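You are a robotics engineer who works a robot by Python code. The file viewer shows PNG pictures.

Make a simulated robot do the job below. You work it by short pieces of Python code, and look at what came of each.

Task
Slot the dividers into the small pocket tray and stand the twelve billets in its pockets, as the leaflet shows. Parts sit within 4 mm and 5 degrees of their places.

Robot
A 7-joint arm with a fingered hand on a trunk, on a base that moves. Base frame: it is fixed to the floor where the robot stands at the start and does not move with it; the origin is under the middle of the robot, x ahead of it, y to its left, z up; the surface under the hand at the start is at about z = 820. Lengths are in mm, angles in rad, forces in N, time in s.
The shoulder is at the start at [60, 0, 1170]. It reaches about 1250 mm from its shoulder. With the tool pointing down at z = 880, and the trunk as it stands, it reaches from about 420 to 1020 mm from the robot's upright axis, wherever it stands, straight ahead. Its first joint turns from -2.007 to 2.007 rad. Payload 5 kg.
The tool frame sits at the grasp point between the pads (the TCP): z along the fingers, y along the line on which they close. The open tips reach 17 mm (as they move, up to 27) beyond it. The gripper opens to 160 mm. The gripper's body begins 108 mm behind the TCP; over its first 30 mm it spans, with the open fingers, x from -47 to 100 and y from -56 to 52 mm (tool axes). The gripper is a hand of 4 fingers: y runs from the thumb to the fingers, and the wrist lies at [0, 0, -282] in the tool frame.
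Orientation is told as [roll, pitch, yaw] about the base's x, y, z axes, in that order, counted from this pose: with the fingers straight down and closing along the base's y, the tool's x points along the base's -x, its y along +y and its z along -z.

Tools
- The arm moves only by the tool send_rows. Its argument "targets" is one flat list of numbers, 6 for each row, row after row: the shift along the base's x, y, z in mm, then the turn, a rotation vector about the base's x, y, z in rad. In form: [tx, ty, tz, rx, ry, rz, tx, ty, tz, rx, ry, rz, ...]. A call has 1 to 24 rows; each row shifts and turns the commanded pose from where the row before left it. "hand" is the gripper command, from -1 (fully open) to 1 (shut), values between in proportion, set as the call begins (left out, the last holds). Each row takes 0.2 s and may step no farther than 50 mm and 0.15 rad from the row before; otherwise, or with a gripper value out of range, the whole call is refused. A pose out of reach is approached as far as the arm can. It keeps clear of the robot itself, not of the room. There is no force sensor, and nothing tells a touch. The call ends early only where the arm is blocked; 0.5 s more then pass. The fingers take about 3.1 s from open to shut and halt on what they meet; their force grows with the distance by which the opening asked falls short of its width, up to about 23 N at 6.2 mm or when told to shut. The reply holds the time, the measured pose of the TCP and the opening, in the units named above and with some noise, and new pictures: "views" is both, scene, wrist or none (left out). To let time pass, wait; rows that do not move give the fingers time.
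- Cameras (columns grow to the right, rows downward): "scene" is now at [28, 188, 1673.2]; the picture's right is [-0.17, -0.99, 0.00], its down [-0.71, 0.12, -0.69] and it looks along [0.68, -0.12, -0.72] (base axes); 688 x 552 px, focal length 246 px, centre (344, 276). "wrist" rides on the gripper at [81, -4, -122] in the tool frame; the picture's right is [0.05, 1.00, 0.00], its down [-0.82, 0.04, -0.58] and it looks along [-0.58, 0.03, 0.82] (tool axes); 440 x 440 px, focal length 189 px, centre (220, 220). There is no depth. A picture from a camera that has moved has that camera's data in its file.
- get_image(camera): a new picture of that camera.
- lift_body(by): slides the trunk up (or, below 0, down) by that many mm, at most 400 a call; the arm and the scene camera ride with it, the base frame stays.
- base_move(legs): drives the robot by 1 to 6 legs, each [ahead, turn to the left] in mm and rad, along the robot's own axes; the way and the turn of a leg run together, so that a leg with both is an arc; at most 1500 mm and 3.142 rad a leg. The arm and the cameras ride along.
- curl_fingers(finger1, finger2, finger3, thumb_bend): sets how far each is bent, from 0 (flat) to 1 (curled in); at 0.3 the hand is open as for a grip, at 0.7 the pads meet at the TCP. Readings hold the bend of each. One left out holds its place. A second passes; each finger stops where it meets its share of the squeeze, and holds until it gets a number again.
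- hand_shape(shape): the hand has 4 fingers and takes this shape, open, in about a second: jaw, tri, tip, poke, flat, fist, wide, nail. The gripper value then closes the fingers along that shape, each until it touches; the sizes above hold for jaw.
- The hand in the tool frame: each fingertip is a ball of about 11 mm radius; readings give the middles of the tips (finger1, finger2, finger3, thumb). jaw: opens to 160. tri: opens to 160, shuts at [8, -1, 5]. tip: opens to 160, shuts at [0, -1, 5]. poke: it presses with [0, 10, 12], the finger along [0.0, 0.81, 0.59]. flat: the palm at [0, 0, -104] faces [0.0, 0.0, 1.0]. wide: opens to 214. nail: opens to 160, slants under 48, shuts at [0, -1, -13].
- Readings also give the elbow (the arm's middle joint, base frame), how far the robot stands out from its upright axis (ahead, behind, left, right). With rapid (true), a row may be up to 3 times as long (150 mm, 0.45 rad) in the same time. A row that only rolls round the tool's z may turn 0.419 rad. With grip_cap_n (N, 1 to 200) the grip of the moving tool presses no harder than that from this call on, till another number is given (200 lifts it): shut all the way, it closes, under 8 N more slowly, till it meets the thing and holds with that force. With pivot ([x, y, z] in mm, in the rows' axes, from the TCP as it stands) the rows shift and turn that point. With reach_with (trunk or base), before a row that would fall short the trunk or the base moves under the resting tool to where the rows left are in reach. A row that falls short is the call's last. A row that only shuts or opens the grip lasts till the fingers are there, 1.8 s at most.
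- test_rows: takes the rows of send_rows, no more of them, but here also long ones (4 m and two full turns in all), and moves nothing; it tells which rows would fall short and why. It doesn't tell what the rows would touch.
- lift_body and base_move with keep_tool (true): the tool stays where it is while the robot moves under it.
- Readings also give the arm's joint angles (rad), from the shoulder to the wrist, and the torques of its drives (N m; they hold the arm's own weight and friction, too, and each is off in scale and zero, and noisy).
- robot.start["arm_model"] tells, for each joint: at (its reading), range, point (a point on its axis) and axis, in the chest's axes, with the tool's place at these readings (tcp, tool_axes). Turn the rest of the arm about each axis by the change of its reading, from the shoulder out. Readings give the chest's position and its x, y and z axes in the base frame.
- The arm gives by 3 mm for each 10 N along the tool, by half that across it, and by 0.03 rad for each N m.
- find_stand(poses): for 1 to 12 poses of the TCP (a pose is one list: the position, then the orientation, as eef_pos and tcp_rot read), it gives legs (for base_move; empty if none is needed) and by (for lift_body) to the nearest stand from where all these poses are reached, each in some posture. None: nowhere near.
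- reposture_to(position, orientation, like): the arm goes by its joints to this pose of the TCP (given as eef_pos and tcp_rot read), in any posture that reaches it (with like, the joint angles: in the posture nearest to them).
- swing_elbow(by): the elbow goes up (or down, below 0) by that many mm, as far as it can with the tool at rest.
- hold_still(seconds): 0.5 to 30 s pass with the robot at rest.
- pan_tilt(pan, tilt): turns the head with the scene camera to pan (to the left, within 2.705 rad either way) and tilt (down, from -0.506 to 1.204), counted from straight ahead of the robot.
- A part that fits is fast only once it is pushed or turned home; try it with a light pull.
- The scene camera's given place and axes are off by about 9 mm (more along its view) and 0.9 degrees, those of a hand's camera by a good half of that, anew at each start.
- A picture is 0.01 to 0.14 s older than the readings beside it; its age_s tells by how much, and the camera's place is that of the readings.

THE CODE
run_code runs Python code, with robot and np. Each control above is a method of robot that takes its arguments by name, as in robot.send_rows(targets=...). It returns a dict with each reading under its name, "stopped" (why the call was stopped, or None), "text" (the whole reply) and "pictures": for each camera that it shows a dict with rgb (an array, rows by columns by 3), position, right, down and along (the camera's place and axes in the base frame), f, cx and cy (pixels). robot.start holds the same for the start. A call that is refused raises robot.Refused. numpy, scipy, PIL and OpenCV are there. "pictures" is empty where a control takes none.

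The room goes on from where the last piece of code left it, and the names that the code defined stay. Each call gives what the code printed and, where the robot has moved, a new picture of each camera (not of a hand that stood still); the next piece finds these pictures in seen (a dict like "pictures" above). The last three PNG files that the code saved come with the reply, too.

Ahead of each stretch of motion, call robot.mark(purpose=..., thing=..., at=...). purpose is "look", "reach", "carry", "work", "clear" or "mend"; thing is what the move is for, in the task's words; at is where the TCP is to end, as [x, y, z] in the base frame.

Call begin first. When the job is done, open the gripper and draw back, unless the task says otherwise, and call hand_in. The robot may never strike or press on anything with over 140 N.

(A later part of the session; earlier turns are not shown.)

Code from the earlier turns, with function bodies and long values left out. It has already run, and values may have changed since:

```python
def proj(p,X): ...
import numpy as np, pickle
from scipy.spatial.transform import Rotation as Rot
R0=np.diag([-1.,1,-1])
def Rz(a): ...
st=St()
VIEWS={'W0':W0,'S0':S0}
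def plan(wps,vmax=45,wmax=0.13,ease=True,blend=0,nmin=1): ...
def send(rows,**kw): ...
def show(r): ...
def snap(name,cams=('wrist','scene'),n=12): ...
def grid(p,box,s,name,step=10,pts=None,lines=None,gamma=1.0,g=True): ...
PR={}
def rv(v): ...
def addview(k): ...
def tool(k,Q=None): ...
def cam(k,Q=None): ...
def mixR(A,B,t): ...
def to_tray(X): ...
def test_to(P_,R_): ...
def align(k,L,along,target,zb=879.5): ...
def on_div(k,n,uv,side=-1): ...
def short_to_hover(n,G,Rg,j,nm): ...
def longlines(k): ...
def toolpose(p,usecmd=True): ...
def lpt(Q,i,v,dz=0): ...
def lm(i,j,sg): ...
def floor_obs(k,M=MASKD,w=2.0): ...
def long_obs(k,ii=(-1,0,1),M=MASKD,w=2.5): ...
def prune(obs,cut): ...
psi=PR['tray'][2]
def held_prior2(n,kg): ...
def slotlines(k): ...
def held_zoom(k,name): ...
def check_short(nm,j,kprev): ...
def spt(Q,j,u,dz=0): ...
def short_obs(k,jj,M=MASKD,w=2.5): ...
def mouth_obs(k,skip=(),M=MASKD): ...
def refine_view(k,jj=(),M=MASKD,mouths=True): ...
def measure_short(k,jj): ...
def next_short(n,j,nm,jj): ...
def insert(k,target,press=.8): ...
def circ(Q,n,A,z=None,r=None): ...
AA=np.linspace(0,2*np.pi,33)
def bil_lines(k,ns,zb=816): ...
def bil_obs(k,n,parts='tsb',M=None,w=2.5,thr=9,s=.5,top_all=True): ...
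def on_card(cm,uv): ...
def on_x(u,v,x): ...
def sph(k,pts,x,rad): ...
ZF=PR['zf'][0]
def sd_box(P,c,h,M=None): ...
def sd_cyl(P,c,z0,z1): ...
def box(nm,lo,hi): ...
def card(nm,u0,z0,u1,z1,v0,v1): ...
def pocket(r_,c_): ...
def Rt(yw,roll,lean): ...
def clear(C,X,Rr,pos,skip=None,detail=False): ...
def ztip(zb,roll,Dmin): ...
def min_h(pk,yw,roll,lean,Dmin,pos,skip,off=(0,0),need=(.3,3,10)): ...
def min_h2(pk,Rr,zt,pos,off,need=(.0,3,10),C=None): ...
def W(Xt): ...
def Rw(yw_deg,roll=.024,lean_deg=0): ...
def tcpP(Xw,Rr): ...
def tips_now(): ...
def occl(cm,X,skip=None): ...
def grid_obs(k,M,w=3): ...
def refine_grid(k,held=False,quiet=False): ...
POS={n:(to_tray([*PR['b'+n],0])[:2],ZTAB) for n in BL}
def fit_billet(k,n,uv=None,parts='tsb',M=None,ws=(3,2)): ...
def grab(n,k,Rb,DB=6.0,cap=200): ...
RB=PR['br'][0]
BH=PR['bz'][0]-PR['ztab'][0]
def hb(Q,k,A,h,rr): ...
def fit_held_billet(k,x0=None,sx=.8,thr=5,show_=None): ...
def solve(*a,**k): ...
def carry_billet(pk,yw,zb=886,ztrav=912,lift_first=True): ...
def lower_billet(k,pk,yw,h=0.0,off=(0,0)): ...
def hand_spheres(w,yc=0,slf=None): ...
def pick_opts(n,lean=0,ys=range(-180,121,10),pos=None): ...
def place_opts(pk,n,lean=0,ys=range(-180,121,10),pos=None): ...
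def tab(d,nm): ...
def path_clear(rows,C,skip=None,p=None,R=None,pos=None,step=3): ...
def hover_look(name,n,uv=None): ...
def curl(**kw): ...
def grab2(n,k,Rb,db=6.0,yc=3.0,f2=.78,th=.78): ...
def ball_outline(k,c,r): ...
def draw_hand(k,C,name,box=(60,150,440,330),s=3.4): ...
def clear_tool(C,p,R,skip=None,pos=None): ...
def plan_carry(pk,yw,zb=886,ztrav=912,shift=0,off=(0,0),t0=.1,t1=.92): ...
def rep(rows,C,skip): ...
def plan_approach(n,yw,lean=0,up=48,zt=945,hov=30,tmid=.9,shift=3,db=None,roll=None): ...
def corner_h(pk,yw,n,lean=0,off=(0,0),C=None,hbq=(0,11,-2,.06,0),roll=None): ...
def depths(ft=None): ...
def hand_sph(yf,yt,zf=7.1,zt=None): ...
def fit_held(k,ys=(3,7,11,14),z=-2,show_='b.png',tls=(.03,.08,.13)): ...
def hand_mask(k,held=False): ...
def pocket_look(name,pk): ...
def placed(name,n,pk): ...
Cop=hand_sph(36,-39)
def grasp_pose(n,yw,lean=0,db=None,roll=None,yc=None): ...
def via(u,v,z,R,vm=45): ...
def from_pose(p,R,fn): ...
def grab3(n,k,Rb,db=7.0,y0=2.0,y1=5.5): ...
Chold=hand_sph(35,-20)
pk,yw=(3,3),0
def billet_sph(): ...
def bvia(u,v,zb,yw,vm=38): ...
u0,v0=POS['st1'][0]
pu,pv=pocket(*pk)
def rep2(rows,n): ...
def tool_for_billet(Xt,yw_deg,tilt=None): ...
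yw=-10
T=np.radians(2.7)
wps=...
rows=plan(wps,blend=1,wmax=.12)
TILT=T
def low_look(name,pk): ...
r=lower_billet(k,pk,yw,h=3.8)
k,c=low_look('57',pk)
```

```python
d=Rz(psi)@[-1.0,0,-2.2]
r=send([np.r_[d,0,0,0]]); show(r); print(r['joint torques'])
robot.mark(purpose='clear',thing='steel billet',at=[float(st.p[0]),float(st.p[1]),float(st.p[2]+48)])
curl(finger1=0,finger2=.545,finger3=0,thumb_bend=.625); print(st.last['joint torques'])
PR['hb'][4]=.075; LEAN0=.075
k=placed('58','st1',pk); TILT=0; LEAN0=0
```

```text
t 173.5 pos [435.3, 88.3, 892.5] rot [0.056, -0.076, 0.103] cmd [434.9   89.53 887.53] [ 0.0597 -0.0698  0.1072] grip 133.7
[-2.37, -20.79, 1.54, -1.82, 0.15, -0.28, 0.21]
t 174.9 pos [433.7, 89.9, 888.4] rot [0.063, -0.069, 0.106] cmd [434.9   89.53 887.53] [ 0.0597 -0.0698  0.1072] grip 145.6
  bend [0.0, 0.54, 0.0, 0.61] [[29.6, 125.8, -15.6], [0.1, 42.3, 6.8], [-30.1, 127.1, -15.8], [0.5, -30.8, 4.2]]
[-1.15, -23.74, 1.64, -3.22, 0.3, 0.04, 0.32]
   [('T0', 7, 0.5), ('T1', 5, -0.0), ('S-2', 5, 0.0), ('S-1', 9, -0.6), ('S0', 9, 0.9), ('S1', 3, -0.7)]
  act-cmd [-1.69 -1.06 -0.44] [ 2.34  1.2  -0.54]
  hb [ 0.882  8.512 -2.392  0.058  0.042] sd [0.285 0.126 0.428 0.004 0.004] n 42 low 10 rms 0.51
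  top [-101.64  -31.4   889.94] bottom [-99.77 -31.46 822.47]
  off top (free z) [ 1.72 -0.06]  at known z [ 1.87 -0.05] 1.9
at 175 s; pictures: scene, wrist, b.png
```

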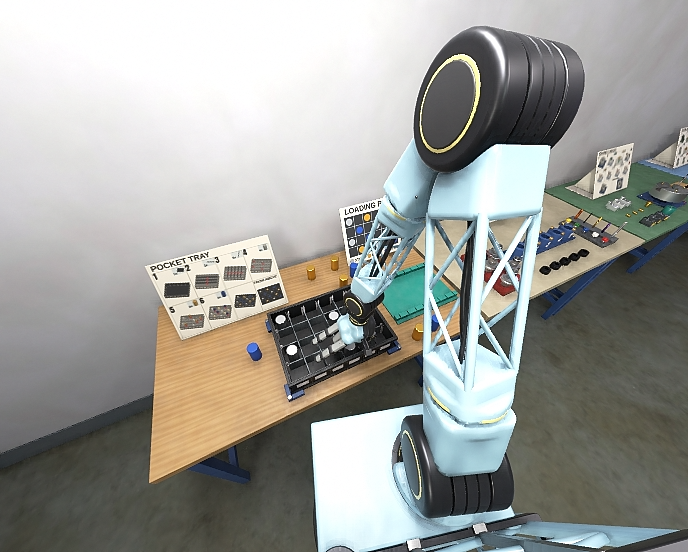

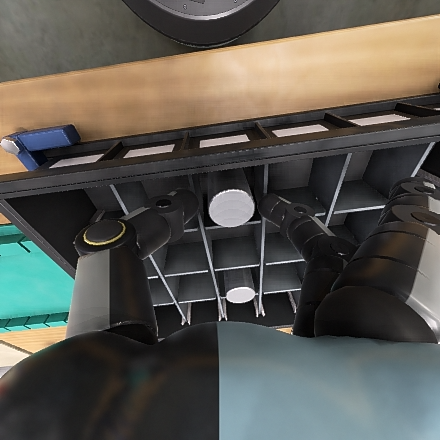

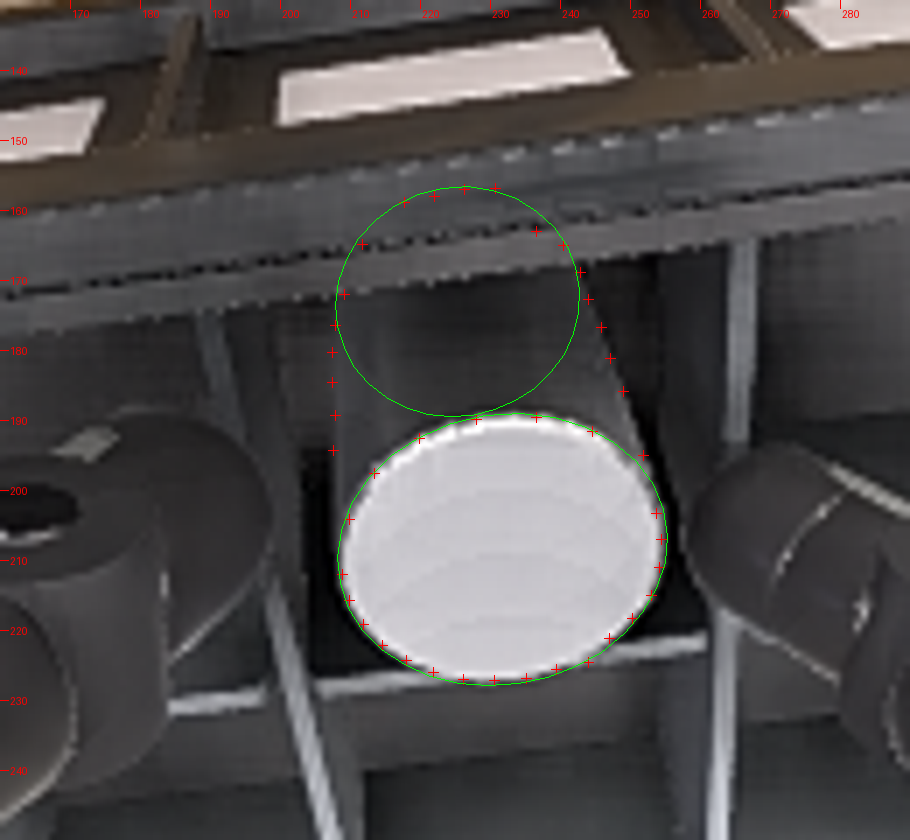

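```python
DB=5.7; YC=3.5
ys=list(range(-180,121,10))
def pick_tab(n,lean=0,pos=None,roll=None):
    out={}
    for y in ys:
        G,Rb=grasp_pose(n,y,lean,roll=roll); c=clear_tool(Cop,G,Rb,n,pos); out[y]=round(min(c[0][0],c[1][0],c[2][0]*.6))
    return out
def place_tab(pk,n,pos=None,lean=0,C=None):
    sv=PR['hb'].copy(); PR['hb']=np.array([0,9,-1.5,.06,-np.radians(lean)]); out={}; C=hand_sph(41,-28) if C is None else C
    for y in ys:
        ok=lambda h:all(a[0]>=b_ for a,b_ in zip(clear_tool(C,*tool_for_billet([*pocket(*pk),ZF+h],y,0),n,pos),(1.5,6,10)))
        lo,hi=0,28
        for _ in range(6):
            m=(lo+hi)/2
            if ok(m): hi=m
            else: lo=m
        out[y]=round(hi)
    PR['hb']=sv; return out
print('%-12s'%'yaw',' '.join('%4g'%v for v in ys))
for n in['br1','br2','br3','br4']: tab(pick_tab(n),n)
P2={k_:v for k_,v in POS.items() if k_ not in('br1','br3')}
tab(pick_tab('br2',0,P2),'br2 later'); tab(pick_tab('br2',-8,P2),'br2 later-8')
for pk_ in[(0,2),(3,1),(1,5),(2,4)]: tab(place_tab(pk_,'br1'),str(pk_))
```

```text
yaw          -180 -170 -160 -150 -140 -130 -120 -110 -100  -90  -80  -70  -60  -50  -40  -30  -20  -10    0   10   20   30   40   50   60   70   80   90  100  110  120
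br1             7    7    7    8   20   27   19   15   15   18   15   15   19   27   38   41   37   32   18   16   26   16   17   30   43   39   37   36   36   21   15
br2           -15  -16  -16  -16  -17  -13   -8   -7   -6   -4   -3   -2   -3   -7  -12  -17  -16  -12  -11   -9   -8  -12  -16  -15  -12   -9   -7  -15  -12   -7   -7
br3            22   15    5   -9  -14    0  -12  -14   -4   -4   -4   -2    2    6   12   15   23   31   17    2    1   12    1    2    7    4    3    2    2    4    1
br4            13   13   16   20   26   32   36   40   43   47   40   22    8    1    1    3    1    1    4    1    4   15   21   29   35   40   44   49   47   43   39
br2 later     -15  -16  -16  -16  -17  -13   -8   -7   -6   -4   -3   -2   -3   -7  -12  -17  -16  -12  -11   -9   -8  -12  -16  -15  -12   -9   -7  -15  -12   -7   -7
br2 later-8   -15  -17  -14   -9   -3    0    2    2    2    6    3    4    6    1   -7  -15  -17  -14  -12  -13  -12   -9  -10  -16  -16  -17  -17  -14  -15  -17  -18
(0, 2)          4    4    4    4    7   17   20   21   21   22   21   21   20   17    7    4    4    4    4    4    4    7   20   23   24   24   24   24   24   24   24
(3, 1)          4    4    4    7   20   23   24   24   24   24   24   24   24   23   20    7    4    4    4    4    4    4    7   17   20   21   21   22   21   21   20
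(1, 5)         22   22   22   21   20   16    4    4    4    4    4    4   16   22   24   24   24   24   24   24   24   24   24   22   16    4    4    4    4    4    4
(2, 4)          4    4    4    4    4    4    4    4    4    4    4    4    4    4    4    4    4    4    4    4    4    4    4    4    4    4    4    4    4    4    4
at 175 s; pictures: none, as the robot has not moved
```

```python
P2={k_:v for k_,v in POS.items() if k_ not in('br1','br3')}
print('%-12s'%'yaw',' '.join('%4g'%v for v in ys))
for ln in(-12,-16,-20,-25,12,20,28): tab(pick_tab('br2',ln,P2),'br2 %d'%ln)
for y_,ln in((-60,-16),(-50,-16),(-90,-16),(-120,-16),(-130,-16),(-60,-22),(-130,-22)):
    G,Rb=grasp_pose('br2',y_,ln); print(y_,ln,clear_tool(Cop,G,Rb,'br2',P2))
P3={k_:v for k_,v in P2.items() if k_ not in('br2','br4')}
for ln in(0,-8,-15,-22): tab(pick_tab('ny1',ln,P3),'ny1 %d'%ln)
tab(pick_tab('ny2',0,P3),'ny2'); tab(pick_tab('ny3',0,P3),'ny3')
```

```text
yaw          -180 -170 -160 -150 -140 -130 -120 -110 -100  -90  -80  -70  -60  -50  -40  -30  -20  -10    0   10   20   30   40   50   60   70   80   90  100  110  120
br2 -12       -16  -14   -8   -2   -1    4    5    2    2    6    4    5   10    3   -5  -13  -16  -17  -12  -12  -12  -13   -8  -13  -17  -16  -17  -17  -19  -23  -26
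br2 -16       -16  -16   -4    1    1    6    4    1    2    6    4    6   11    4   -4  -12  -17  -17  -10  -11  -12  -12  -11  -11  -18  -16  -17  -20  -25  -28  -31
br2 -20       -18  -18   -8   -3    2    8    4    1    2    6    4    6   12    5   -2  -10  -16  -16  -14  -11  -12  -13  -15  -14  -17  -17  -17  -21  -27  -32  -33
br2 -25       -28  -26  -21  -15   -6    4    4    0    1    6    5    7   12    6   -1   -8  -16  -17  -17  -11  -11  -12  -14  -18  -18  -17  -18  -23  -29  -39  -30
br2 12        -14  -15  -16  -17  -16  -16  -13  -16  -17  -17  -17  -16  -18  -22  -25  -26  -24  -19  -14  -11   -9   -6   -2    2    3   -1   -7  -12  -13   -8   -4
br2 20        -18  -18  -18  -18  -18  -17  -17  -15  -17  -16  -18  -23  -30  -34  -30  -25  -20  -14  -14  -14  -13  -10   -5    2    1   -2   -5   -6   -5   -3    0
br2 28        -18  -24  -24  -24  -24  -17  -17  -16  -18  -18  -22  -31  -36  -26  -17  -22  -29  -34  -36  -36  -34  -29  -22  -12   -1    6    6    7    8   10   11
-60 -16 [(11.4, 'plan'), (11.0, 'wall'), (27.5, 'plan')]
-50 -16 [(3.9, 'plan'), (19.9, 'wall'), (18.4, 'plan')]
-90 -16 [(32.3, 'plan'), (6.0, 'wall'), (31.5, 'plan')]
-120 -16 [(45.7, 'planleg'), (4.5, 'wall'), (20.7, 'plan')]
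-130 -16 [(38.7, 'planleg'), (6.1, 'planleg'), (16.7, 'plan')]
-60 -22 [(11.8, 'plan'), (12.7, 'wall'), (32.3, 'plan')]
-130 -22 [(40.3, 'planleg'), (9.1, 'planleg'), (14.9, 'wall')]
ny1 0         -13  -14  -15  -15  -16  -15  -16  -16  -15  -15  -15  -16  -16  -14   -4    6   11   16   16    9    2   -4   -9  -14  -17  -18  -15  -14  -15  -14  -10
ny1 -8        -13  -15  -15  -17  -16  -16  -17  -15  -16  -16  -15  -15  -14   -5    0    6   11   16   16    9    2   -4   -9  -14  -16  -19  -16  -14  -13  -15  -10
ny1 -15       -12  -16  -17  -17  -17  -17  -15  -15  -16  -15  -16  -14   -9   -5    0    6   11   16   16    9    2   -4   -9  -14  -16  -19  -16  -13  -12  -12  -14
ny1 -22       -19  -20  -20  -20  -20  -20  -20  -16  -16  -15  -14  -12   -9   -5    0    6   11   16   16    9    3   -4  -12  -14  -16  -18  -17  -12  -11  -11  -14
ny2            13    4    4    1    1    4    1    3   17   37   39   34   30   26   24   21   17   15   15   15   17   21   24   26   30   34   39   37   17    3    1
ny3            69   69   71   75   79   84   85   83   83   83   85   88   87   73   62   54   50   50   53   50   50   58   74   89   93   98  103  103   98   92   87
at 175 s; pictures: none, as the robot has not moved
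```

```python
def plan_app(n,yw,lean=0,vias=None,zt=945,hov=30,tmid=.88,shift=1.5,roll=None,yc=2.0,vm=45,wmax=.14):
    G,Rb=grasp_pose(n,yw,lean,roll=roll,yc=yc); p0=st.p.copy(); Rc=st.R
    ey=Rc.as_matrix()@R0@[0,1,0]; p0=p0+shift*ey+[0,0,3.]
    mid=lambda t,z:np.r_[((1-t)*p0+t*G)[:2],z]
    wps=[(mid(0,min(p0[2]+28,zt-12)),Rc,16)]
    if vias is None: wps+=[(mid(.08,zt),mixR(Rc,Rb,.08),34),(mid(tmid,zt-3),Rb,vm)]
    else: wps+=[via(u,v,z,mixR(Rc,Rb,f),vv) for u,v,z,f,vv in vias]
    wps+=[(mid(1,G[2]+hov+11),Rb,22),(G+[0,0,hov],Rb,14)]
    rows=np.vstack([np.r_[p0-st.p,0,0,0],from_pose(p0,Rc,lambda:plan(wps,blend=1,wmax=wmax))])
    o=path_clear(rows,hand_sph(43,-30),None)[3:]; print(len(rows),'rows; min',[min(x[g] for x in o) for g in range(3)],'at',[3+int(np.argmin([x[g][0] for x in o])) for g in range(3)])
    return rows,Rb,G
rows,Rb,G=plan_app('br3',-10)
robot.mark(purpose='reach',thing='brass billet',at=[float(x) for x in G])
r=send(rows); show(r); print(r['bend'],r['fingertips'])
k=hover_look('59','br3')
```

```text
14 rows; min [(15.4, 'br3'), (49.8, 'rim'), (69.9, 'rim')] at [13, 3, 3]
t 178.2 pos [759.2, 63.1, 914.3] rot [0.028, -0.001, 0.111] cmd [759.89  64.35 915.86] [ 0.028  -0.      0.1104] grip 143.9
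[0.0, 0.54, 0.0, 0.62] [[29.6, 125.8, -15.6], [0.1, 42.3, 6.8], [-30.1, 127.1, -15.8], [0.2, -29.2, 4.6]]
br3 [759.9   67.37] n 37 rms 0.59
  moved [0.25 0.88] tray [ 205.52 -151.89] act-cmd [ 0.04 -0.76 -0.92]
at 178 s; pictures: scene, wrist, a.png
```

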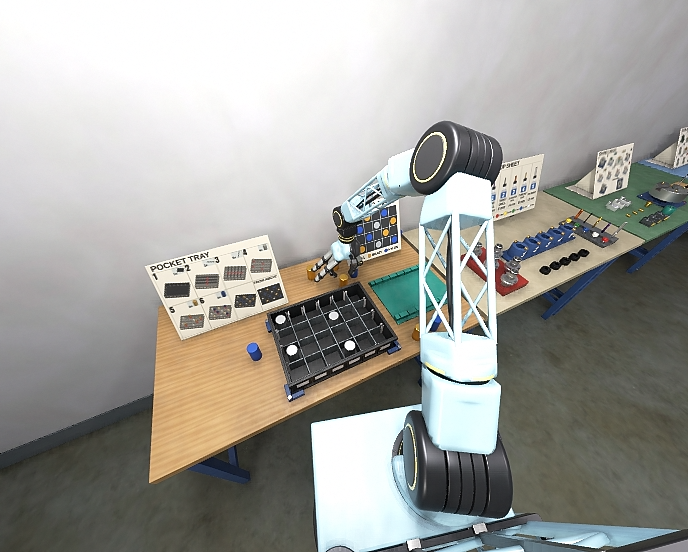

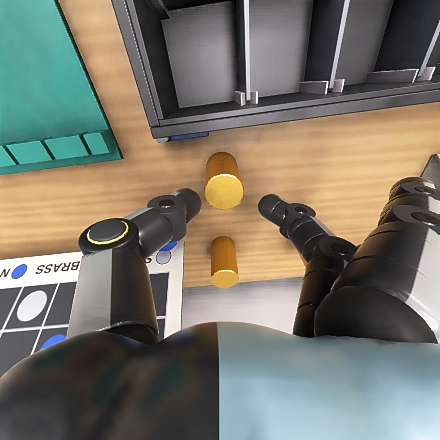

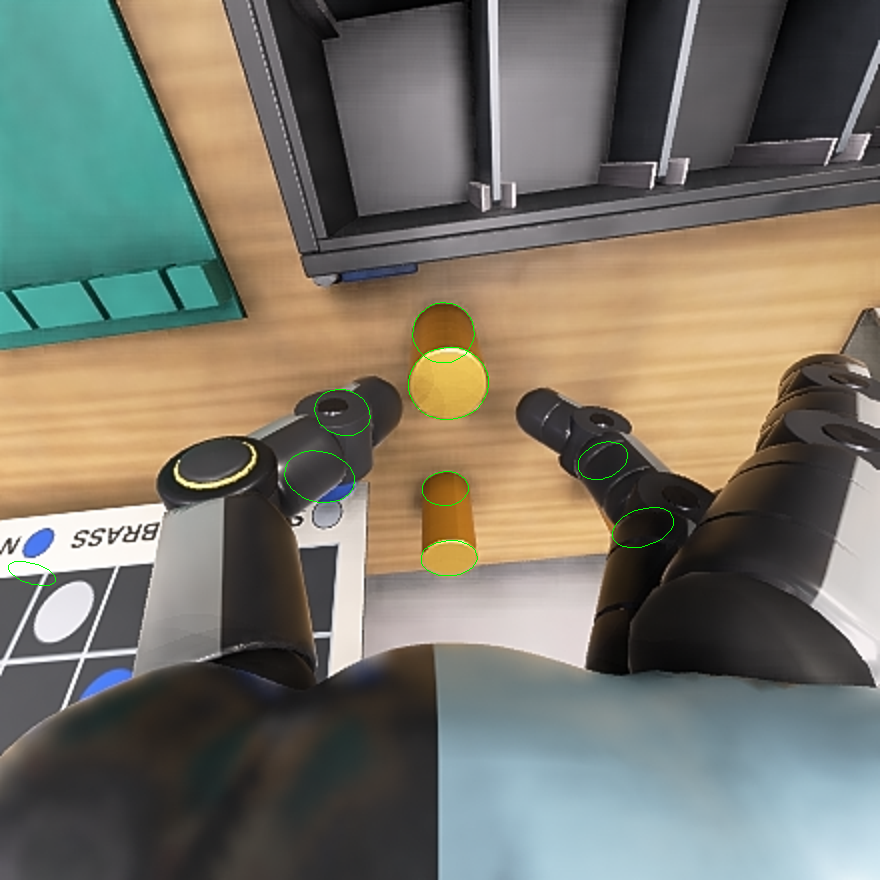

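```python
def grab4(n,k,Rb,db=None,y0=2.5,y1=5.5,hand=.375,name=None,**cf):
    db=DB if db is None else db
    t,R=tool(k); off=(VIEWS[k]['cmd'][0]-t)*[.7,.7,.5]; ey=Rb.as_matrix()@R0@[0,1,0]; ey[2]=0
    Gc=tcpP(np.r_[PR['b'+n],PR['bz'][0]-db],Rb)+off; Gb=Gc-y1*ey; Ga=Gc-y0*ey
    P=[st.p,Ga+[0,0,24],Ga+[0,0,12],(Ga+Gb)/2+[0,0,3],Gb]
    r=send([np.r_[P[i+1]-P[i],0,0,0] for i in range(4)],**({} if hand is None else {'hand':hand})); show(r); print('  ',r['bend'],r['fingertips'])
    if hand is not None and abs(r['grip_width']-50)>4: print('opening not there yet'); return None
    a=dict(finger1=0,finger2=.78,finger3=0,thumb_bend=.78); a.update(cf); curl(**a)
    global LEAN0
    snap(name,('wrist',)); kk='W'+name; addview(kk); t,R=tool(kk); LEAN0=float((R.T@[0,0,-1])[0]); x=R.T@(np.r_[PR['b'+n],PR['bz'][0]]-t)
    fit_held(kk,ys=x[1]+np.array([0,3,6,9,12]),z=x[2]-1,tls=(.04,.09,.14,.19)); print('  expected top',x,'depths',depths()); return Gb
Gb=grab4('br3',k,Rb,name='60')
```

```text
t 179.4 pos [760.0, 60.4, 885.0] rot [0.028, 0.001, 0.111] cmd [760.49  62.29 886.38] [ 0.028  -0.      0.1104] grip 50.0
   [0.01, 0.57, 0.01, 0.58] [[29.8, 125.1, -15.4], [0.4, 35.5, 6.4], [-30.1, 125.1, -15.0], [0.6, -38.6, 4.1]]
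t 180.6 pos [760.7, 60.7, 886.0] rot [0.028, -0.001, 0.111] cmd [760.49  62.29 886.38] [ 0.028  -0.      0.1104] grip 136.4
  bend [0.0, 0.58, 0.0, 0.65] [[29.2, 125.9, -16.1], [-0.4, 33.7, 6.7], [-29.8, 125.3, -16.2], [-0.3, -21.7, 2.9]]
  hb [-0.76   8.055 -0.208  0.052  0.008] sd [0.295 0.132 0.449 0.004 0.004] n 45 low 13 rms 0.37
  top [ 206.28 -150.02  886.48] bottom [ 205.46 -151.52  819.  ]
  expected top [-0.34  6.07  0.05] depths ([5.6, 4.6], [26.0, 29.6])
at 181 s; pictures: scene, wrist, b.png
```

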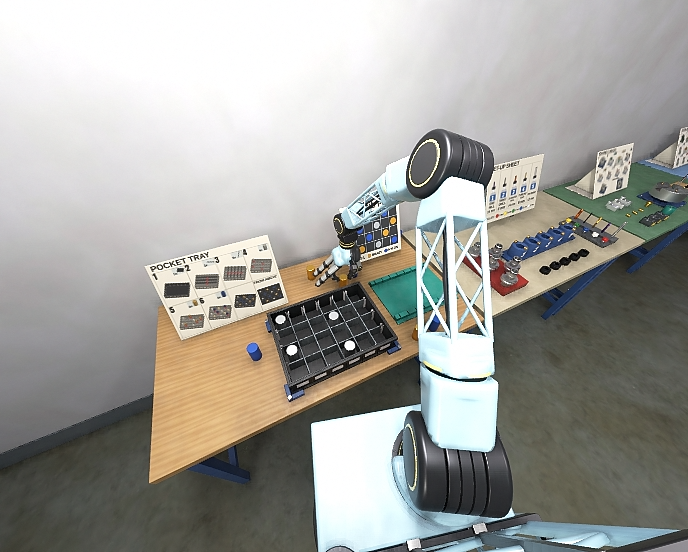

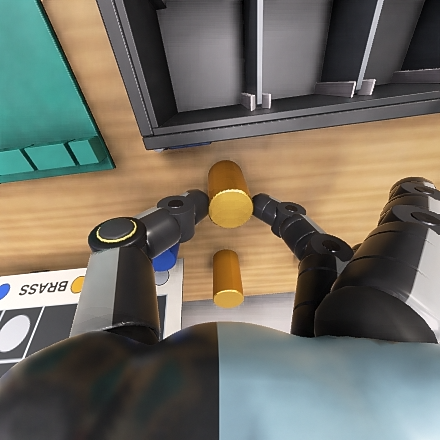

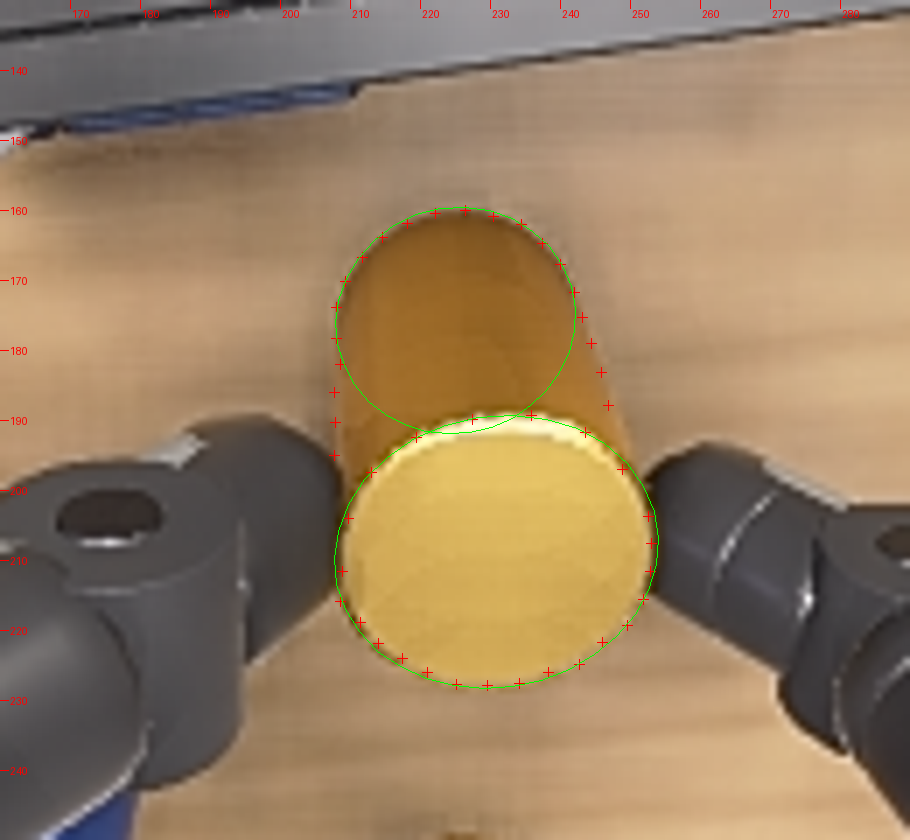

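```python
pk,yw=(3,1),-10
def plan_car(n,pk,yw,vias=None,zb=888,ztrav=913,t0=.1,t1=.92,vm=38,wmax=.12,off=(0,0)):
    Pn,Rn=tool_for_billet([*(pocket(*pk)+off),zb],yw); p0=st.p.copy(); Rc=st.R; zc=Pn[2]+ztrav-zb
    mid=lambda t,z:np.r_[((1-t)*p0+t*Pn)[:2],z]
    wps=[(mid(0,p0[2]+9),Rc,11)]
    if vias is None: wps+=[(mid(0,zc-14),Rc,24),(mid(t0,zc),mixR(Rc,Rn,t0),32)]
    else: wps+=vias
    wps+=[(mid(t1,zc),Rn,vm),(mid(1,zc-10),Rn,22),(Pn,Rn,14)]
    rows=plan(wps,blend=1,wmax=wmax); rep2(rows,n)
    if len(rows)<=23: print(robot.test_rows(targets=[float(x) for x in np.vstack([rows,[0,0,-62,0,0,0]]).ravel()])['text'].split('\n')[0])
    return rows
Chold=hand_sph(35,-20)
rows=plan_car('br3',pk,yw)
print(clear_tool(Chold,*tool_for_billet([*pocket(*pk),ZF+2.5],yw),'br3'))
```

```text
18 rows; min [(37.5, 'rim'), (38.9, 'rim'), (53.1, 'rim')] at [0, 0, 0] end [394. 208. 955.]
  billet [(18.7, 'rim'), (19.1, 'rim'), (20.3, 'rim'), (23.1, 'st2'), (23.1, 'st2'), (23.2, 'st2'), (18.2, 'rim'), (16.0, 'rim')]
every row is in reach
[(1.9, 'div'), (10.3, 'rim'), (39.7, 'rim')]
at 181 s; pictures: scene, wrist
```

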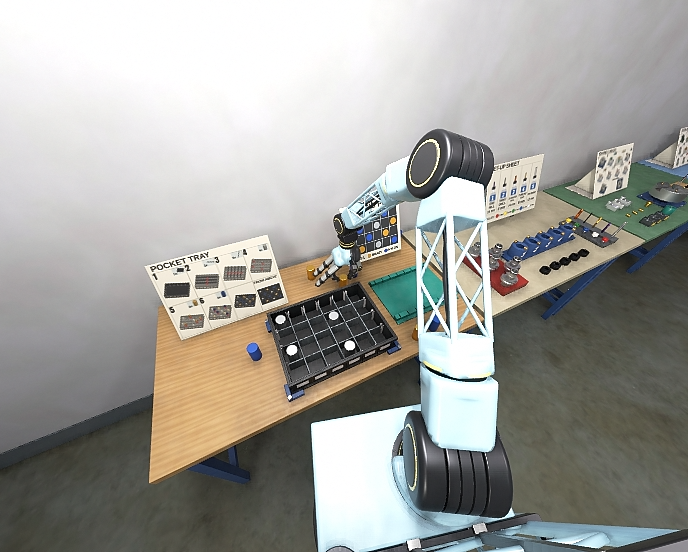

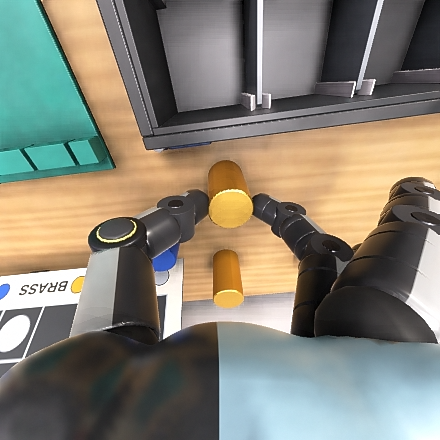

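```python
robot.mark(purpose='carry',thing='brass billet',at=[float(x) for x in tool_for_billet([*pocket(*pk),ZF+3],yw)[0]])
r=send(rows); show(r); print(r['bend'],r['fingertips'],r['joint torques'])
k=pocket_look('61',pk)
```

```text
t 184.7 pos [392.9, 207.0, 956.0] rot [0.051, -0.005, 0.11] cmd [394.48 208.47 954.87] [ 0.0517 -0.0076  0.1102] grip 136.3
[0.0, 0.58, 0.0, 0.65] [[29.2, 125.9, -16.1], [-0.4, 33.7, 6.7], [-29.8, 125.3, -16.2], [-0.3, -21.7, 2.9]] [-1.38, -22.67, 3.85, -10.19, 0.23, -0.27, 0.16]
   [('T-1', 9, -0.3), ('T0', 4, 0.6), ('T1', 9, 0.3), ('S-2', 6, -0.0), ('S0', 8, -0.2), ('S1', 7, -0.2), ('S2', 8, 0.4)]
  act-cmd [-0.93 -1.53  0.17] [-3.71  3.57  1.85]
  hb [-0.029  8.027 -1.115  0.046  0.008] sd [0.3   0.146 0.456 0.004 0.004] n 42 low 12 rms 0.38
  top [-105.43   92.88  956.54] bottom [-105.65   93.1   889.04]
  pocket [-103.35   94.03] depths ([6.6, 5.4], [26.0, 29.5])
at 185 s; pictures: scene, wrist, b.png, a.png
```

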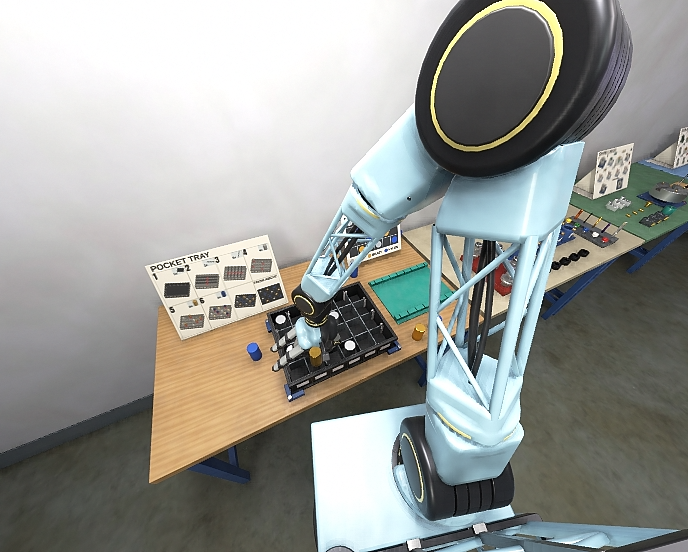

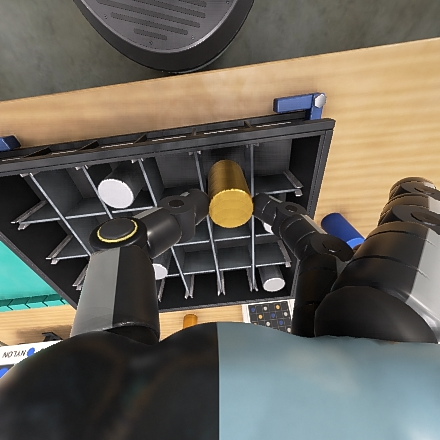

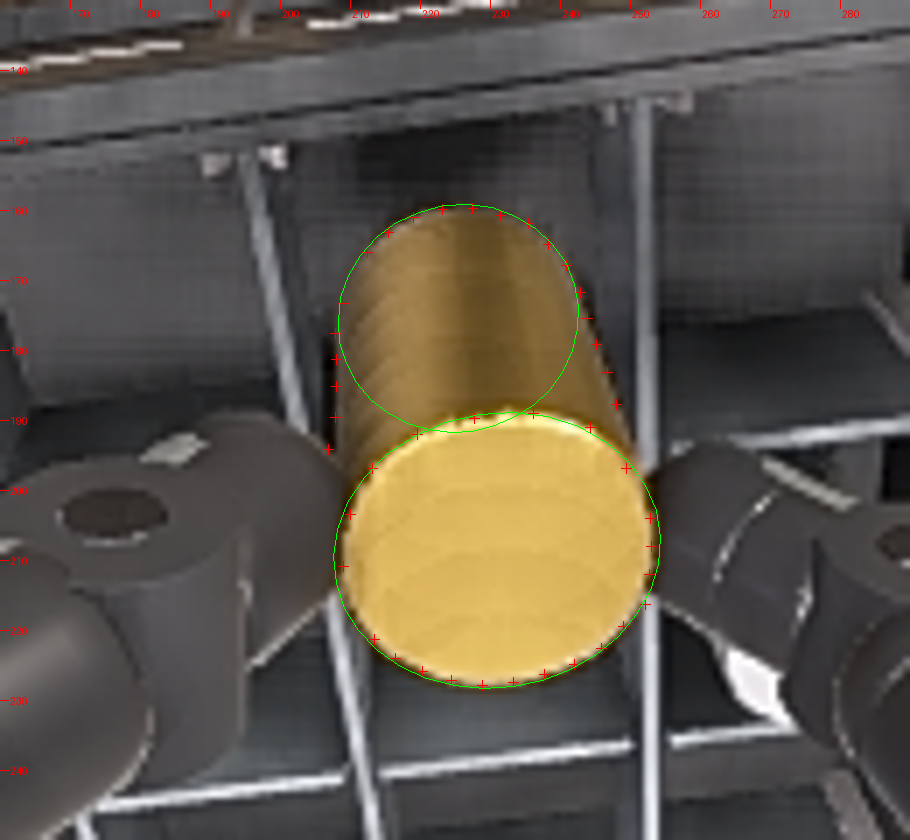

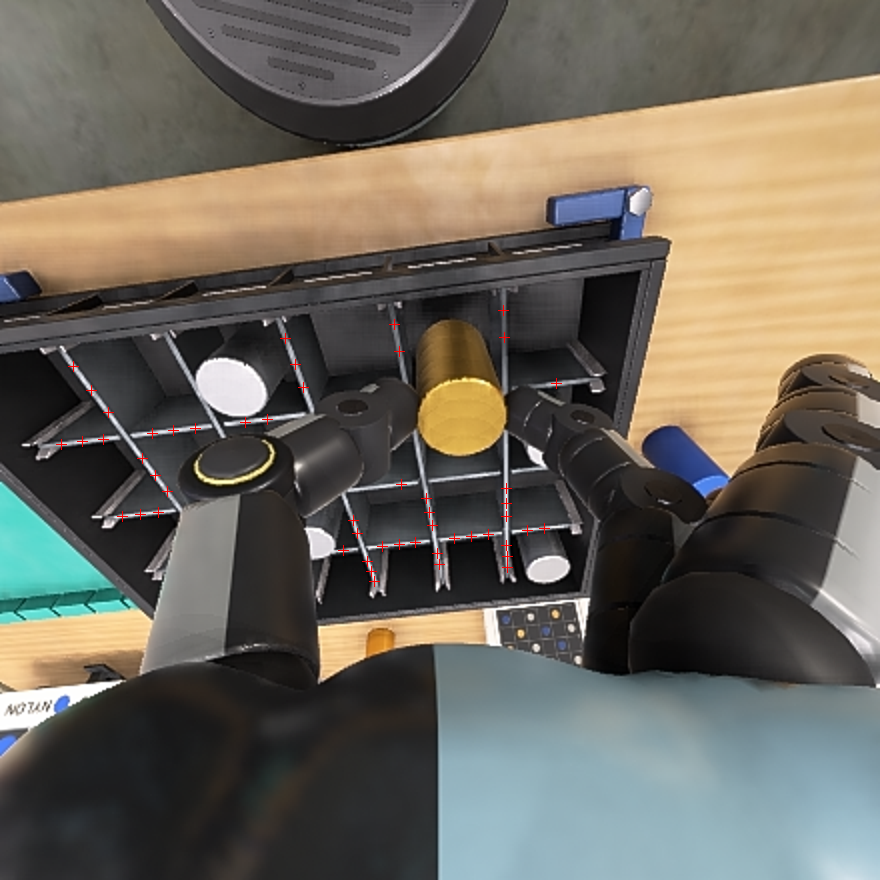

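```python
def set_down(n,k,pk,yw,h,nm,f2=.545,th=.625,off=(0,0),what='billet',**cf):
    r=lower_billet(k,pk,yw,h=h,off=off)
    k2,c=low_look(nm+'a',pk); d=c[1][:2]-pocket(*pk)-off
    if np.linalg.norm(d)>1.7 or c[1][2]-ZF>h+2.5: print('not released: off',d); return k2
    robot.mark(purpose='clear',thing=what,at=[float(st.p[0]),float(st.p[1]),float(st.p[2]+48)])
    a=dict(finger1=0,finger2=f2,finger3=0,thumb_bend=th); a.update(cf); curl(**a); print(st.last['joint torques'])
    return placed(nm+'b',n,pk)
k=set_down('br3',k,pk,yw,3.2,'62',what='brass billet')
```

```text
corr [  1.66   1.68 -63.58] [-2.18 -4.15 -1.86]
t 186.6 pos [396.1, 208.3, 893.4] rot [0.049, -0.011, 0.107] cmd [396.14 210.15 891.29] [ 0.0491 -0.0115  0.1084] grip 135.9
[[29.2, 125.9, -16.1], [-0.4, 33.7, 6.7], [-29.8, 125.3, -16.2], [0.4, -19.9, 2.4]] [-2.19, -25.71, 4.44, -5.56, 0.16, -0.58, -0.04]
   [('T-1', 4, -0.9), ('T0', 10, 0.9), ('T1', 7, 0.2), ('S-2', 4, -0.3), ('S0', 4, -0.5), ('S1', 9, -0.2), ('S2', 10, 0.4)]
  act-cmd [-1.1  -2.3   1.33] [-5.01  0.62  2.24]
  by old in-hand pose: bottom off [-0.21 -0.83] h 4.3 top off [-0.38 -0.69]
t 187.7 pos [395.5, 207.0, 891.6] rot [0.052, -0.012, 0.11] cmd [396.14 210.15 891.29] [ 0.0491 -0.0115  0.1084] grip 144.4
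  bend [0.0, 0.54, 0.0, 0.62] [[29.2, 125.9, -16.1], [-0.5, 41.9, 6.1], [-29.8, 125.3, -16.2], [-0.6, -28.6, 3.7]]
[-1.61, -24.71, 3.07, -4.98, 0.12, -0.05, -0.01]
   [('T-1', 4, -0.6), ('T0', 10, 0.7), ('T1', 7, 0.0), ('S-2', 4, 0.0), ('S0', 5, -0.4), ('S1', 9, -0.2), ('S2', 10, 0.4)]
  act-cmd [-1.16 -2.61 -0.62] [2.32 0.74 3.17]
  hb [-0.466  8.595  0.754  0.024 -0.051] sd [0.307 0.128 0.476 0.004 0.005] n 41 low 10 rms 0.66
  top [-103.32   93.62  890.36] bottom [-98.89  94.7  823.02]
  off top (free z) [ 0.03 -0.4 ]  at known z [ 0.44 -0.38] 0.6
at 188 s; pictures: scene, wrist, b.png
```

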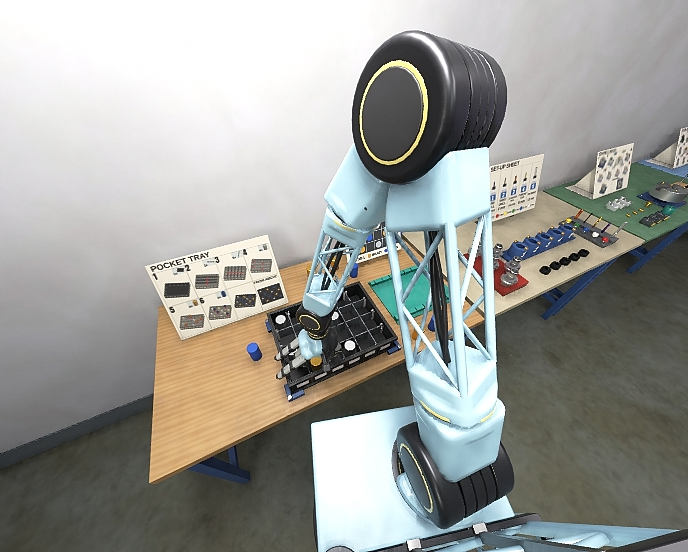

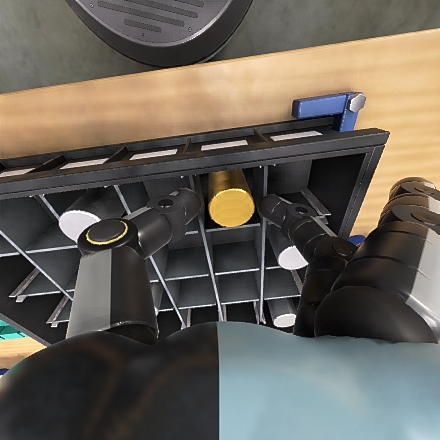

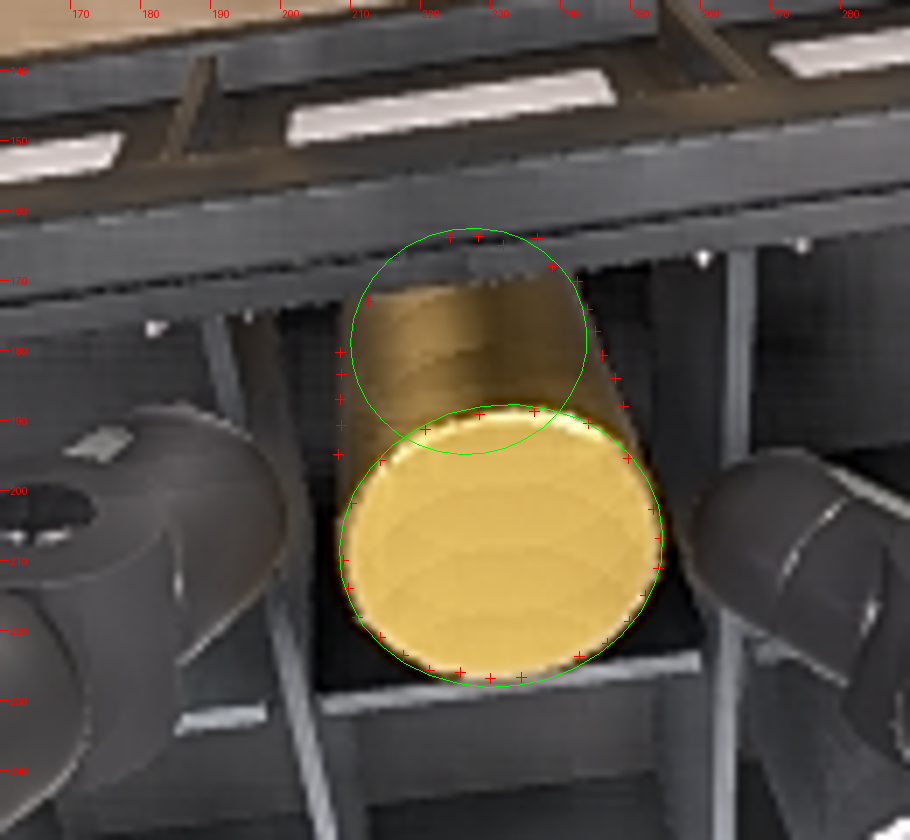

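```python
rows,Rb,G=plan_app('br1',-20,vias=[(-85,82,945,.08,34),(170,-68,943,1,45),(285,-64,938,1,42)])
for o in path_clear(rows,hand_sph(43,-30),None)[-8:]: print(o)
print(clear_tool(Cop,G,Rb,'br1'))
```

```text
17 rows; min [(14.8, 'br1'), (20.2, 'leaflet'), (76.2, 'br1')] at [16, 14, 16]
[(39.6, 'rim'), (64.2, 'rim'), (95.6, 'rim'), array([664., 148., 949.])]
[(38.4, 'rim'), (58.7, 'leaflet'), (93.3, 'rim'), array([707., 145., 948.])]
[(45.9, 'rim'), (48.9, 'leaflet'), (94.7, 'rim'), array([747., 153., 946.])]
[(51.5, 'br1'), (30.2, 'leaflet'), (102.6, 'leaflet'), array([784., 166., 944.])]
[(37.8, 'br1'), (20.9, 'leaflet'), (93.0, 'leaflet'), array([813., 180., 940.])]
[(31.0, 'br1'), (20.2, 'leaflet'), (85.6, 'leaflet'), array([829., 193., 932.])]
[(23.0, 'br1'), (26.4, 'leaflet'), (82.3, 'leaflet'), array([838., 203., 924.])]
[(14.8, 'br1'), (32.4, 'leaflet'), (76.2, 'br1'), array([840., 205., 916.])]
[(53.7, 'br2'), (45.5, 'leaflet'), (62.1, 'br2')]
at 188 s; pictures: none, as the robot has not moved
```

```python
robot.mark(purpose='reach',thing='brass billet',at=[float(x) for x in G])
r=send(rows); show(r); print(r['bend'],r['fingertips'])
k=hover_look('63','br1')
```

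```text
t 191.6 pos [839.5, 203.0, 916.4] rot [0.024, -0.002, -0.06] cmd [840.2  205.27 915.86] [ 0.028  -0.     -0.0641] grip 144.2
[0.0, 0.54, 0.0, 0.62] [[29.2, 125.9, -16.1], [-0.5, 41.9, 6.1], [-29.8, 125.3, -16.2], [-0.6, -28.6, 3.7]]
br1 [840.26 206.96] n 35 rms 0.49
  moved [-0.08 -0.45] tray [321.89 -40.52] act-cmd [-0.53 -1.32 -0.19]
at 192 s; pictures: scene, wrist, a.png
```

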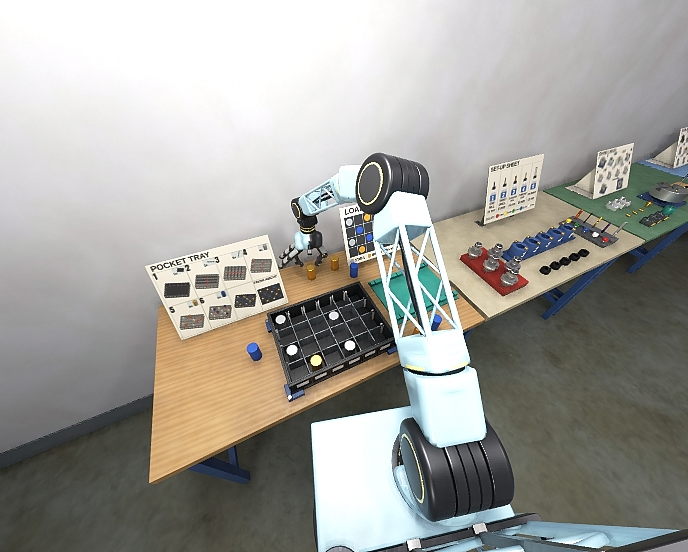

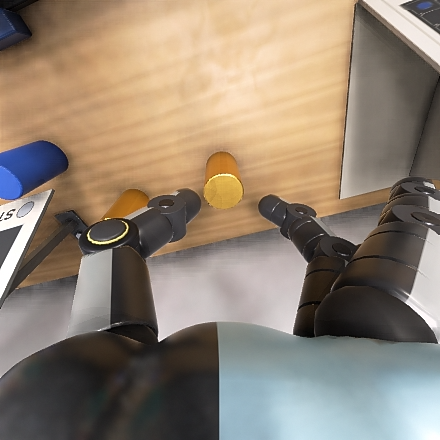

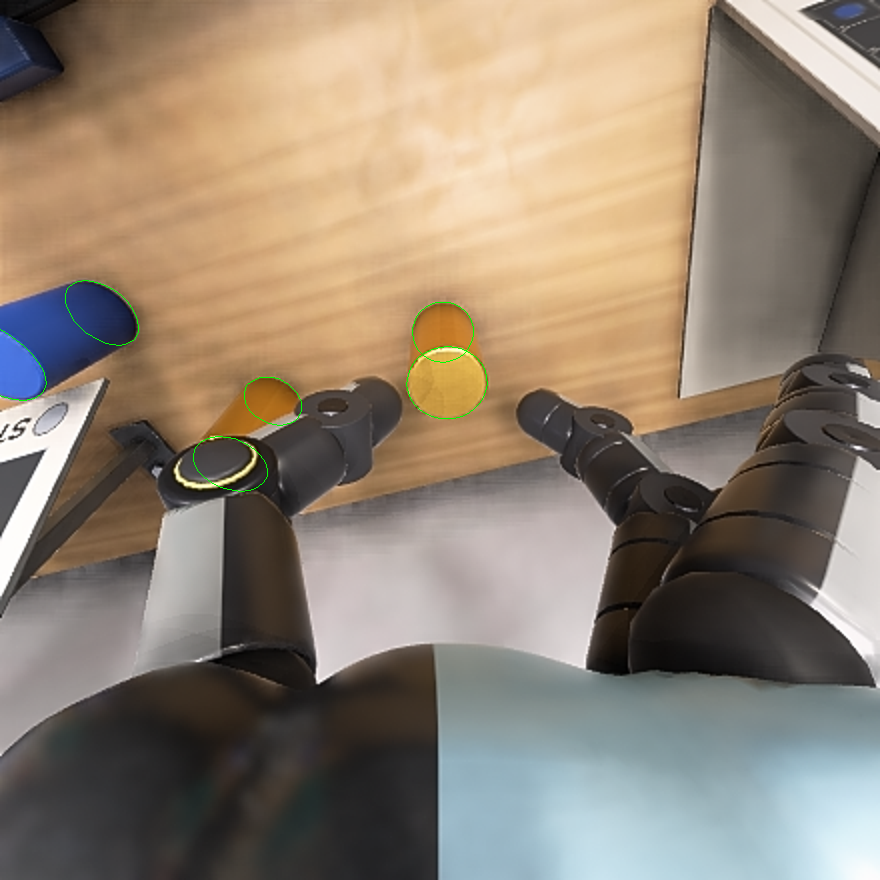

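```python
Gb=grab4('br1',k,Rb,name='64')
pk,yw=(0,2),-10
u0,v0=POS['br1'][0]
rows=plan_car('br1',pk,yw,vias=[bvia(u0-10,-62,850,-20,22),bvia(265,-64,895,-20,32),bvia(195,-52,913,-17,36)],t1=.94)
print(np.round(rows,1))
for y_ in(-20,-10,0,10): print(y_,clear_tool(Chold,*tool_for_billet([*pocket(*pk),ZF+3],y_),'br1'))
```

```text
t 193.0 pos [840.5, 199.9, 885.7] rot [0.024, -0.005, -0.058] cmd [840.27 202.25 886.01] [ 0.028  -0.     -0.0641] grip 50.4
   [0.01, 0.57, 0.0, 0.58] [[30.2, 124.7, -14.8], [0.1, 36.0, 6.0], [-29.9, 124.4, -15.2], [0.0, -38.3, 3.3]]
t 194.1 pos [838.8, 200.6, 885.6] rot [0.025, -0.004, -0.058] cmd [840.27 202.25 886.01] [ 0.028  -0.     -0.0641] grip 135.4
  bend [0.0, 0.58, 0.0, 0.65] [[30.3, 125.7, -15.8], [-0.5, 35.0, 6.5], [-28.8, 126.3, -15.8], [-0.3, -20.4, 2.6]]
  hb [-1.029  9.098 -0.518  0.072  0.016] sd [0.294 0.131 0.45  0.004 0.004] n 44 low 13 rms 0.4
  top [323.75 -38.26 886.39] bottom [321.92 -41.02 818.97]
  expected top [-0.03  6.34 -0.37] depths ([5.1, 5.3], [26.3, 29.2])
13 rows; min [(54.3, 'rim'), (33.2, 'leaflet'), (62.5, 'br2')] at [12, 4, 0] end [610. 205. 954.]
  billet [(24.8, 'rim'), (20.4, 'rim'), (19.3, 'rim'), (15.5, 'rim'), (14.5, 'rim'), (15.3, 'rim')]
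every row is in reach
[[ -0.5  -2.5   6.8   0.   -0.   -0. ]
 [ -1.7  -9.1  10.2   0.   -0.   -0. ]
 [ -6.7 -12.5  14.1   0.   -0.   -0. ]
 [-15.3  -9.7  18.3   0.   -0.   -0. ]
 [-22.3  -6.6  18.2   0.   -0.    0. ]
 [-27.9  -5.   13.   -0.    0.    0. ]
 [-31.5  -0.9   7.9  -0.    0.    0. ]
 [-31.7   7.6   3.8  -0.    0.    0. ]
 [-31.2  15.1   0.9  -0.    0.    0. ]
 [-29.3  15.3  -1.4   0.   -0.    0. ]
 [-21.4   9.   -6.    0.   -0.    0. ]
 [ -9.    2.4  -9.4   0.   -0.    0. ]
 [ -1.5   0.   -8.1   0.    0.    0. ]]
-20 [(1.5, 'div'), (14.3, 'st4'), (41.9, 'st2')]
-10 [(1.3, 'div'), (12.9, 'rim'), (47.7, 'st2')]
0 [(1.2, 'div'), (13.5, 'rim'), (45.8, 'rim')]
10 [(1.2, 'div'), (15.3, 'st4'), (39.7, 'rim')]
at 194 s; pictures: scene, wrist, b.png
```

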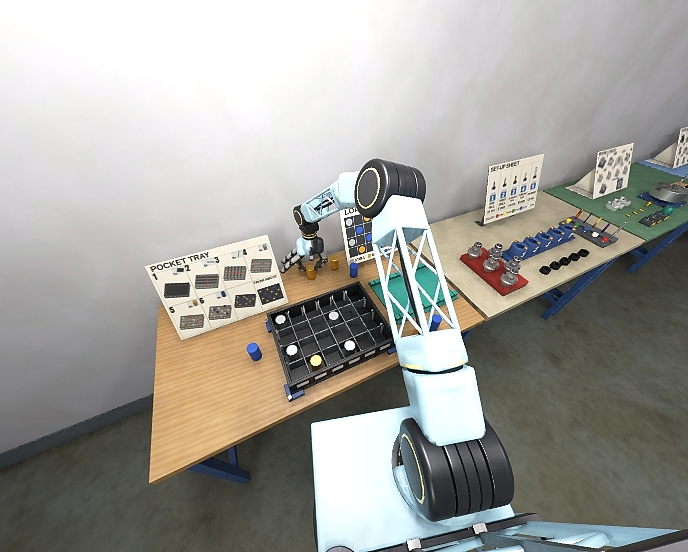

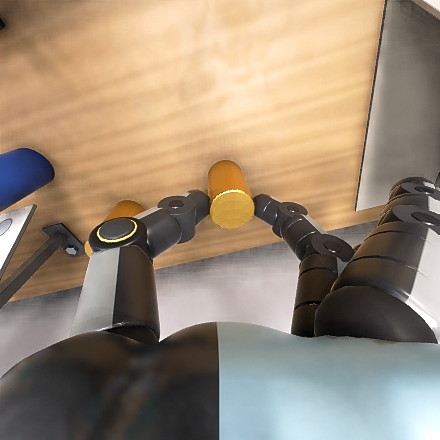

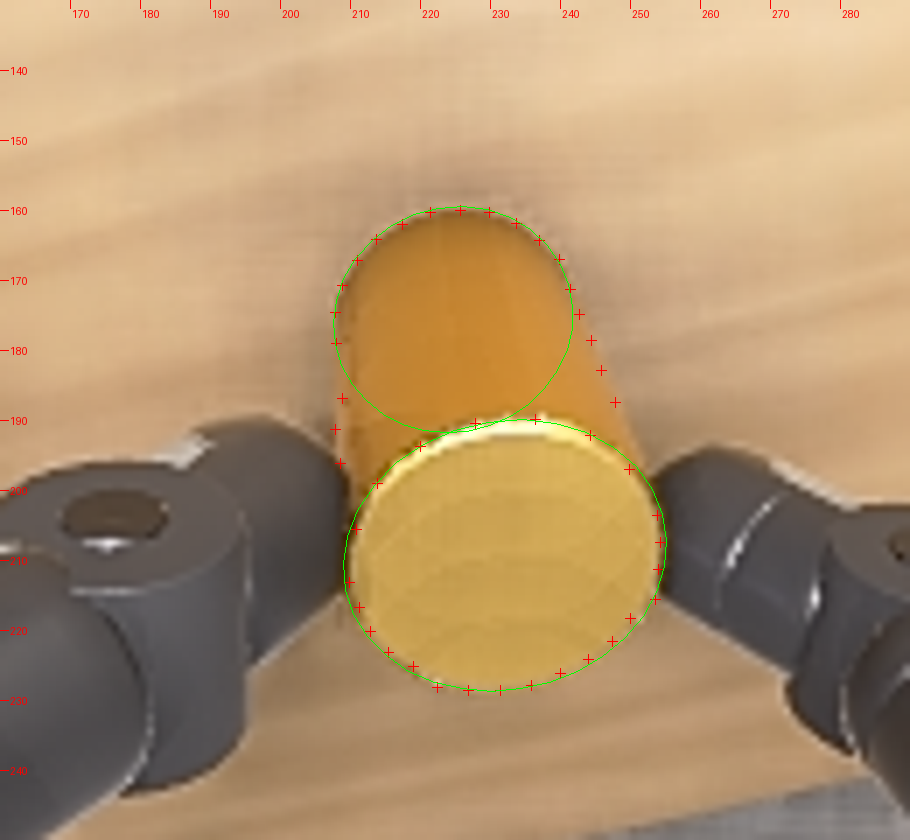

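```python
yw=-18
rows=plan_car('br1',pk,yw,vias=[bvia(u0-10,-62,850,-20,22),bvia(265,-64,897,-20,32),bvia(195,-50,915,-19,36)],t1=.94,ztrav=916,zb=890)
robot.mark(purpose='carry',thing='brass billet',at=[float(x) for x in tool_for_billet([*pocket(*pk),ZF+3],yw)[0]])
r=send(rows); show(r); print(r['bend'],r['fingertips'],r['joint torques'])
k=pocket_look('65',pk)
```

```text
13 rows; min [(54.5, 'rim'), (33.2, 'leaflet'), (62.5, 'br2')] at [12, 4, 0] end [609. 205. 956.]
  billet [(22.9, 'rim'), (21.9, 'rim'), (18.0, 'rim'), (16.2, 'rim'), (15.9, 'rim')]
every row is in reach
t 197.3 pos [609.4, 203.0, 955.2] rot [0.069, -0.014, -0.026] cmd [609.06 205.49 956.31] [ 0.0724 -0.0158 -0.0298] grip 135.0
[0.0, 0.57, 0.0, 0.65] [[30.3, 125.7, -15.8], [-0.3, 36.0, 6.9], [-28.8, 126.3, -15.8], [-0.3, -20.4, 2.6]] [-0.65, -35.42, 6.54, -12.88, 0.3, -0.2, -0.04]
   [('T0', 10, 0.6), ('T1', 18, -0.5), ('S-2', 7, 0.1), ('S-1', 8, 0.9), ('S0', 7, -0.6), ('S1', 7, -0.6), ('S2', 6, 0.1)]
  act-cmd [-1.24 -2.13 -0.92] [-1.77  1.3   5.04]
  hb [-0.123  9.547 -1.508  0.076  0.007] sd [0.297 0.136 0.442 0.004 0.004] n 45 low 13 rms 0.46
  top [100.76  30.31 957.57] bottom [101.11  29.82 890.07]
  pocket [103.35  31.34] depths ([6.4, 6.4], [27.0, 29.5])
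at 197 s; pictures: scene, wrist, b.png, a.png
```

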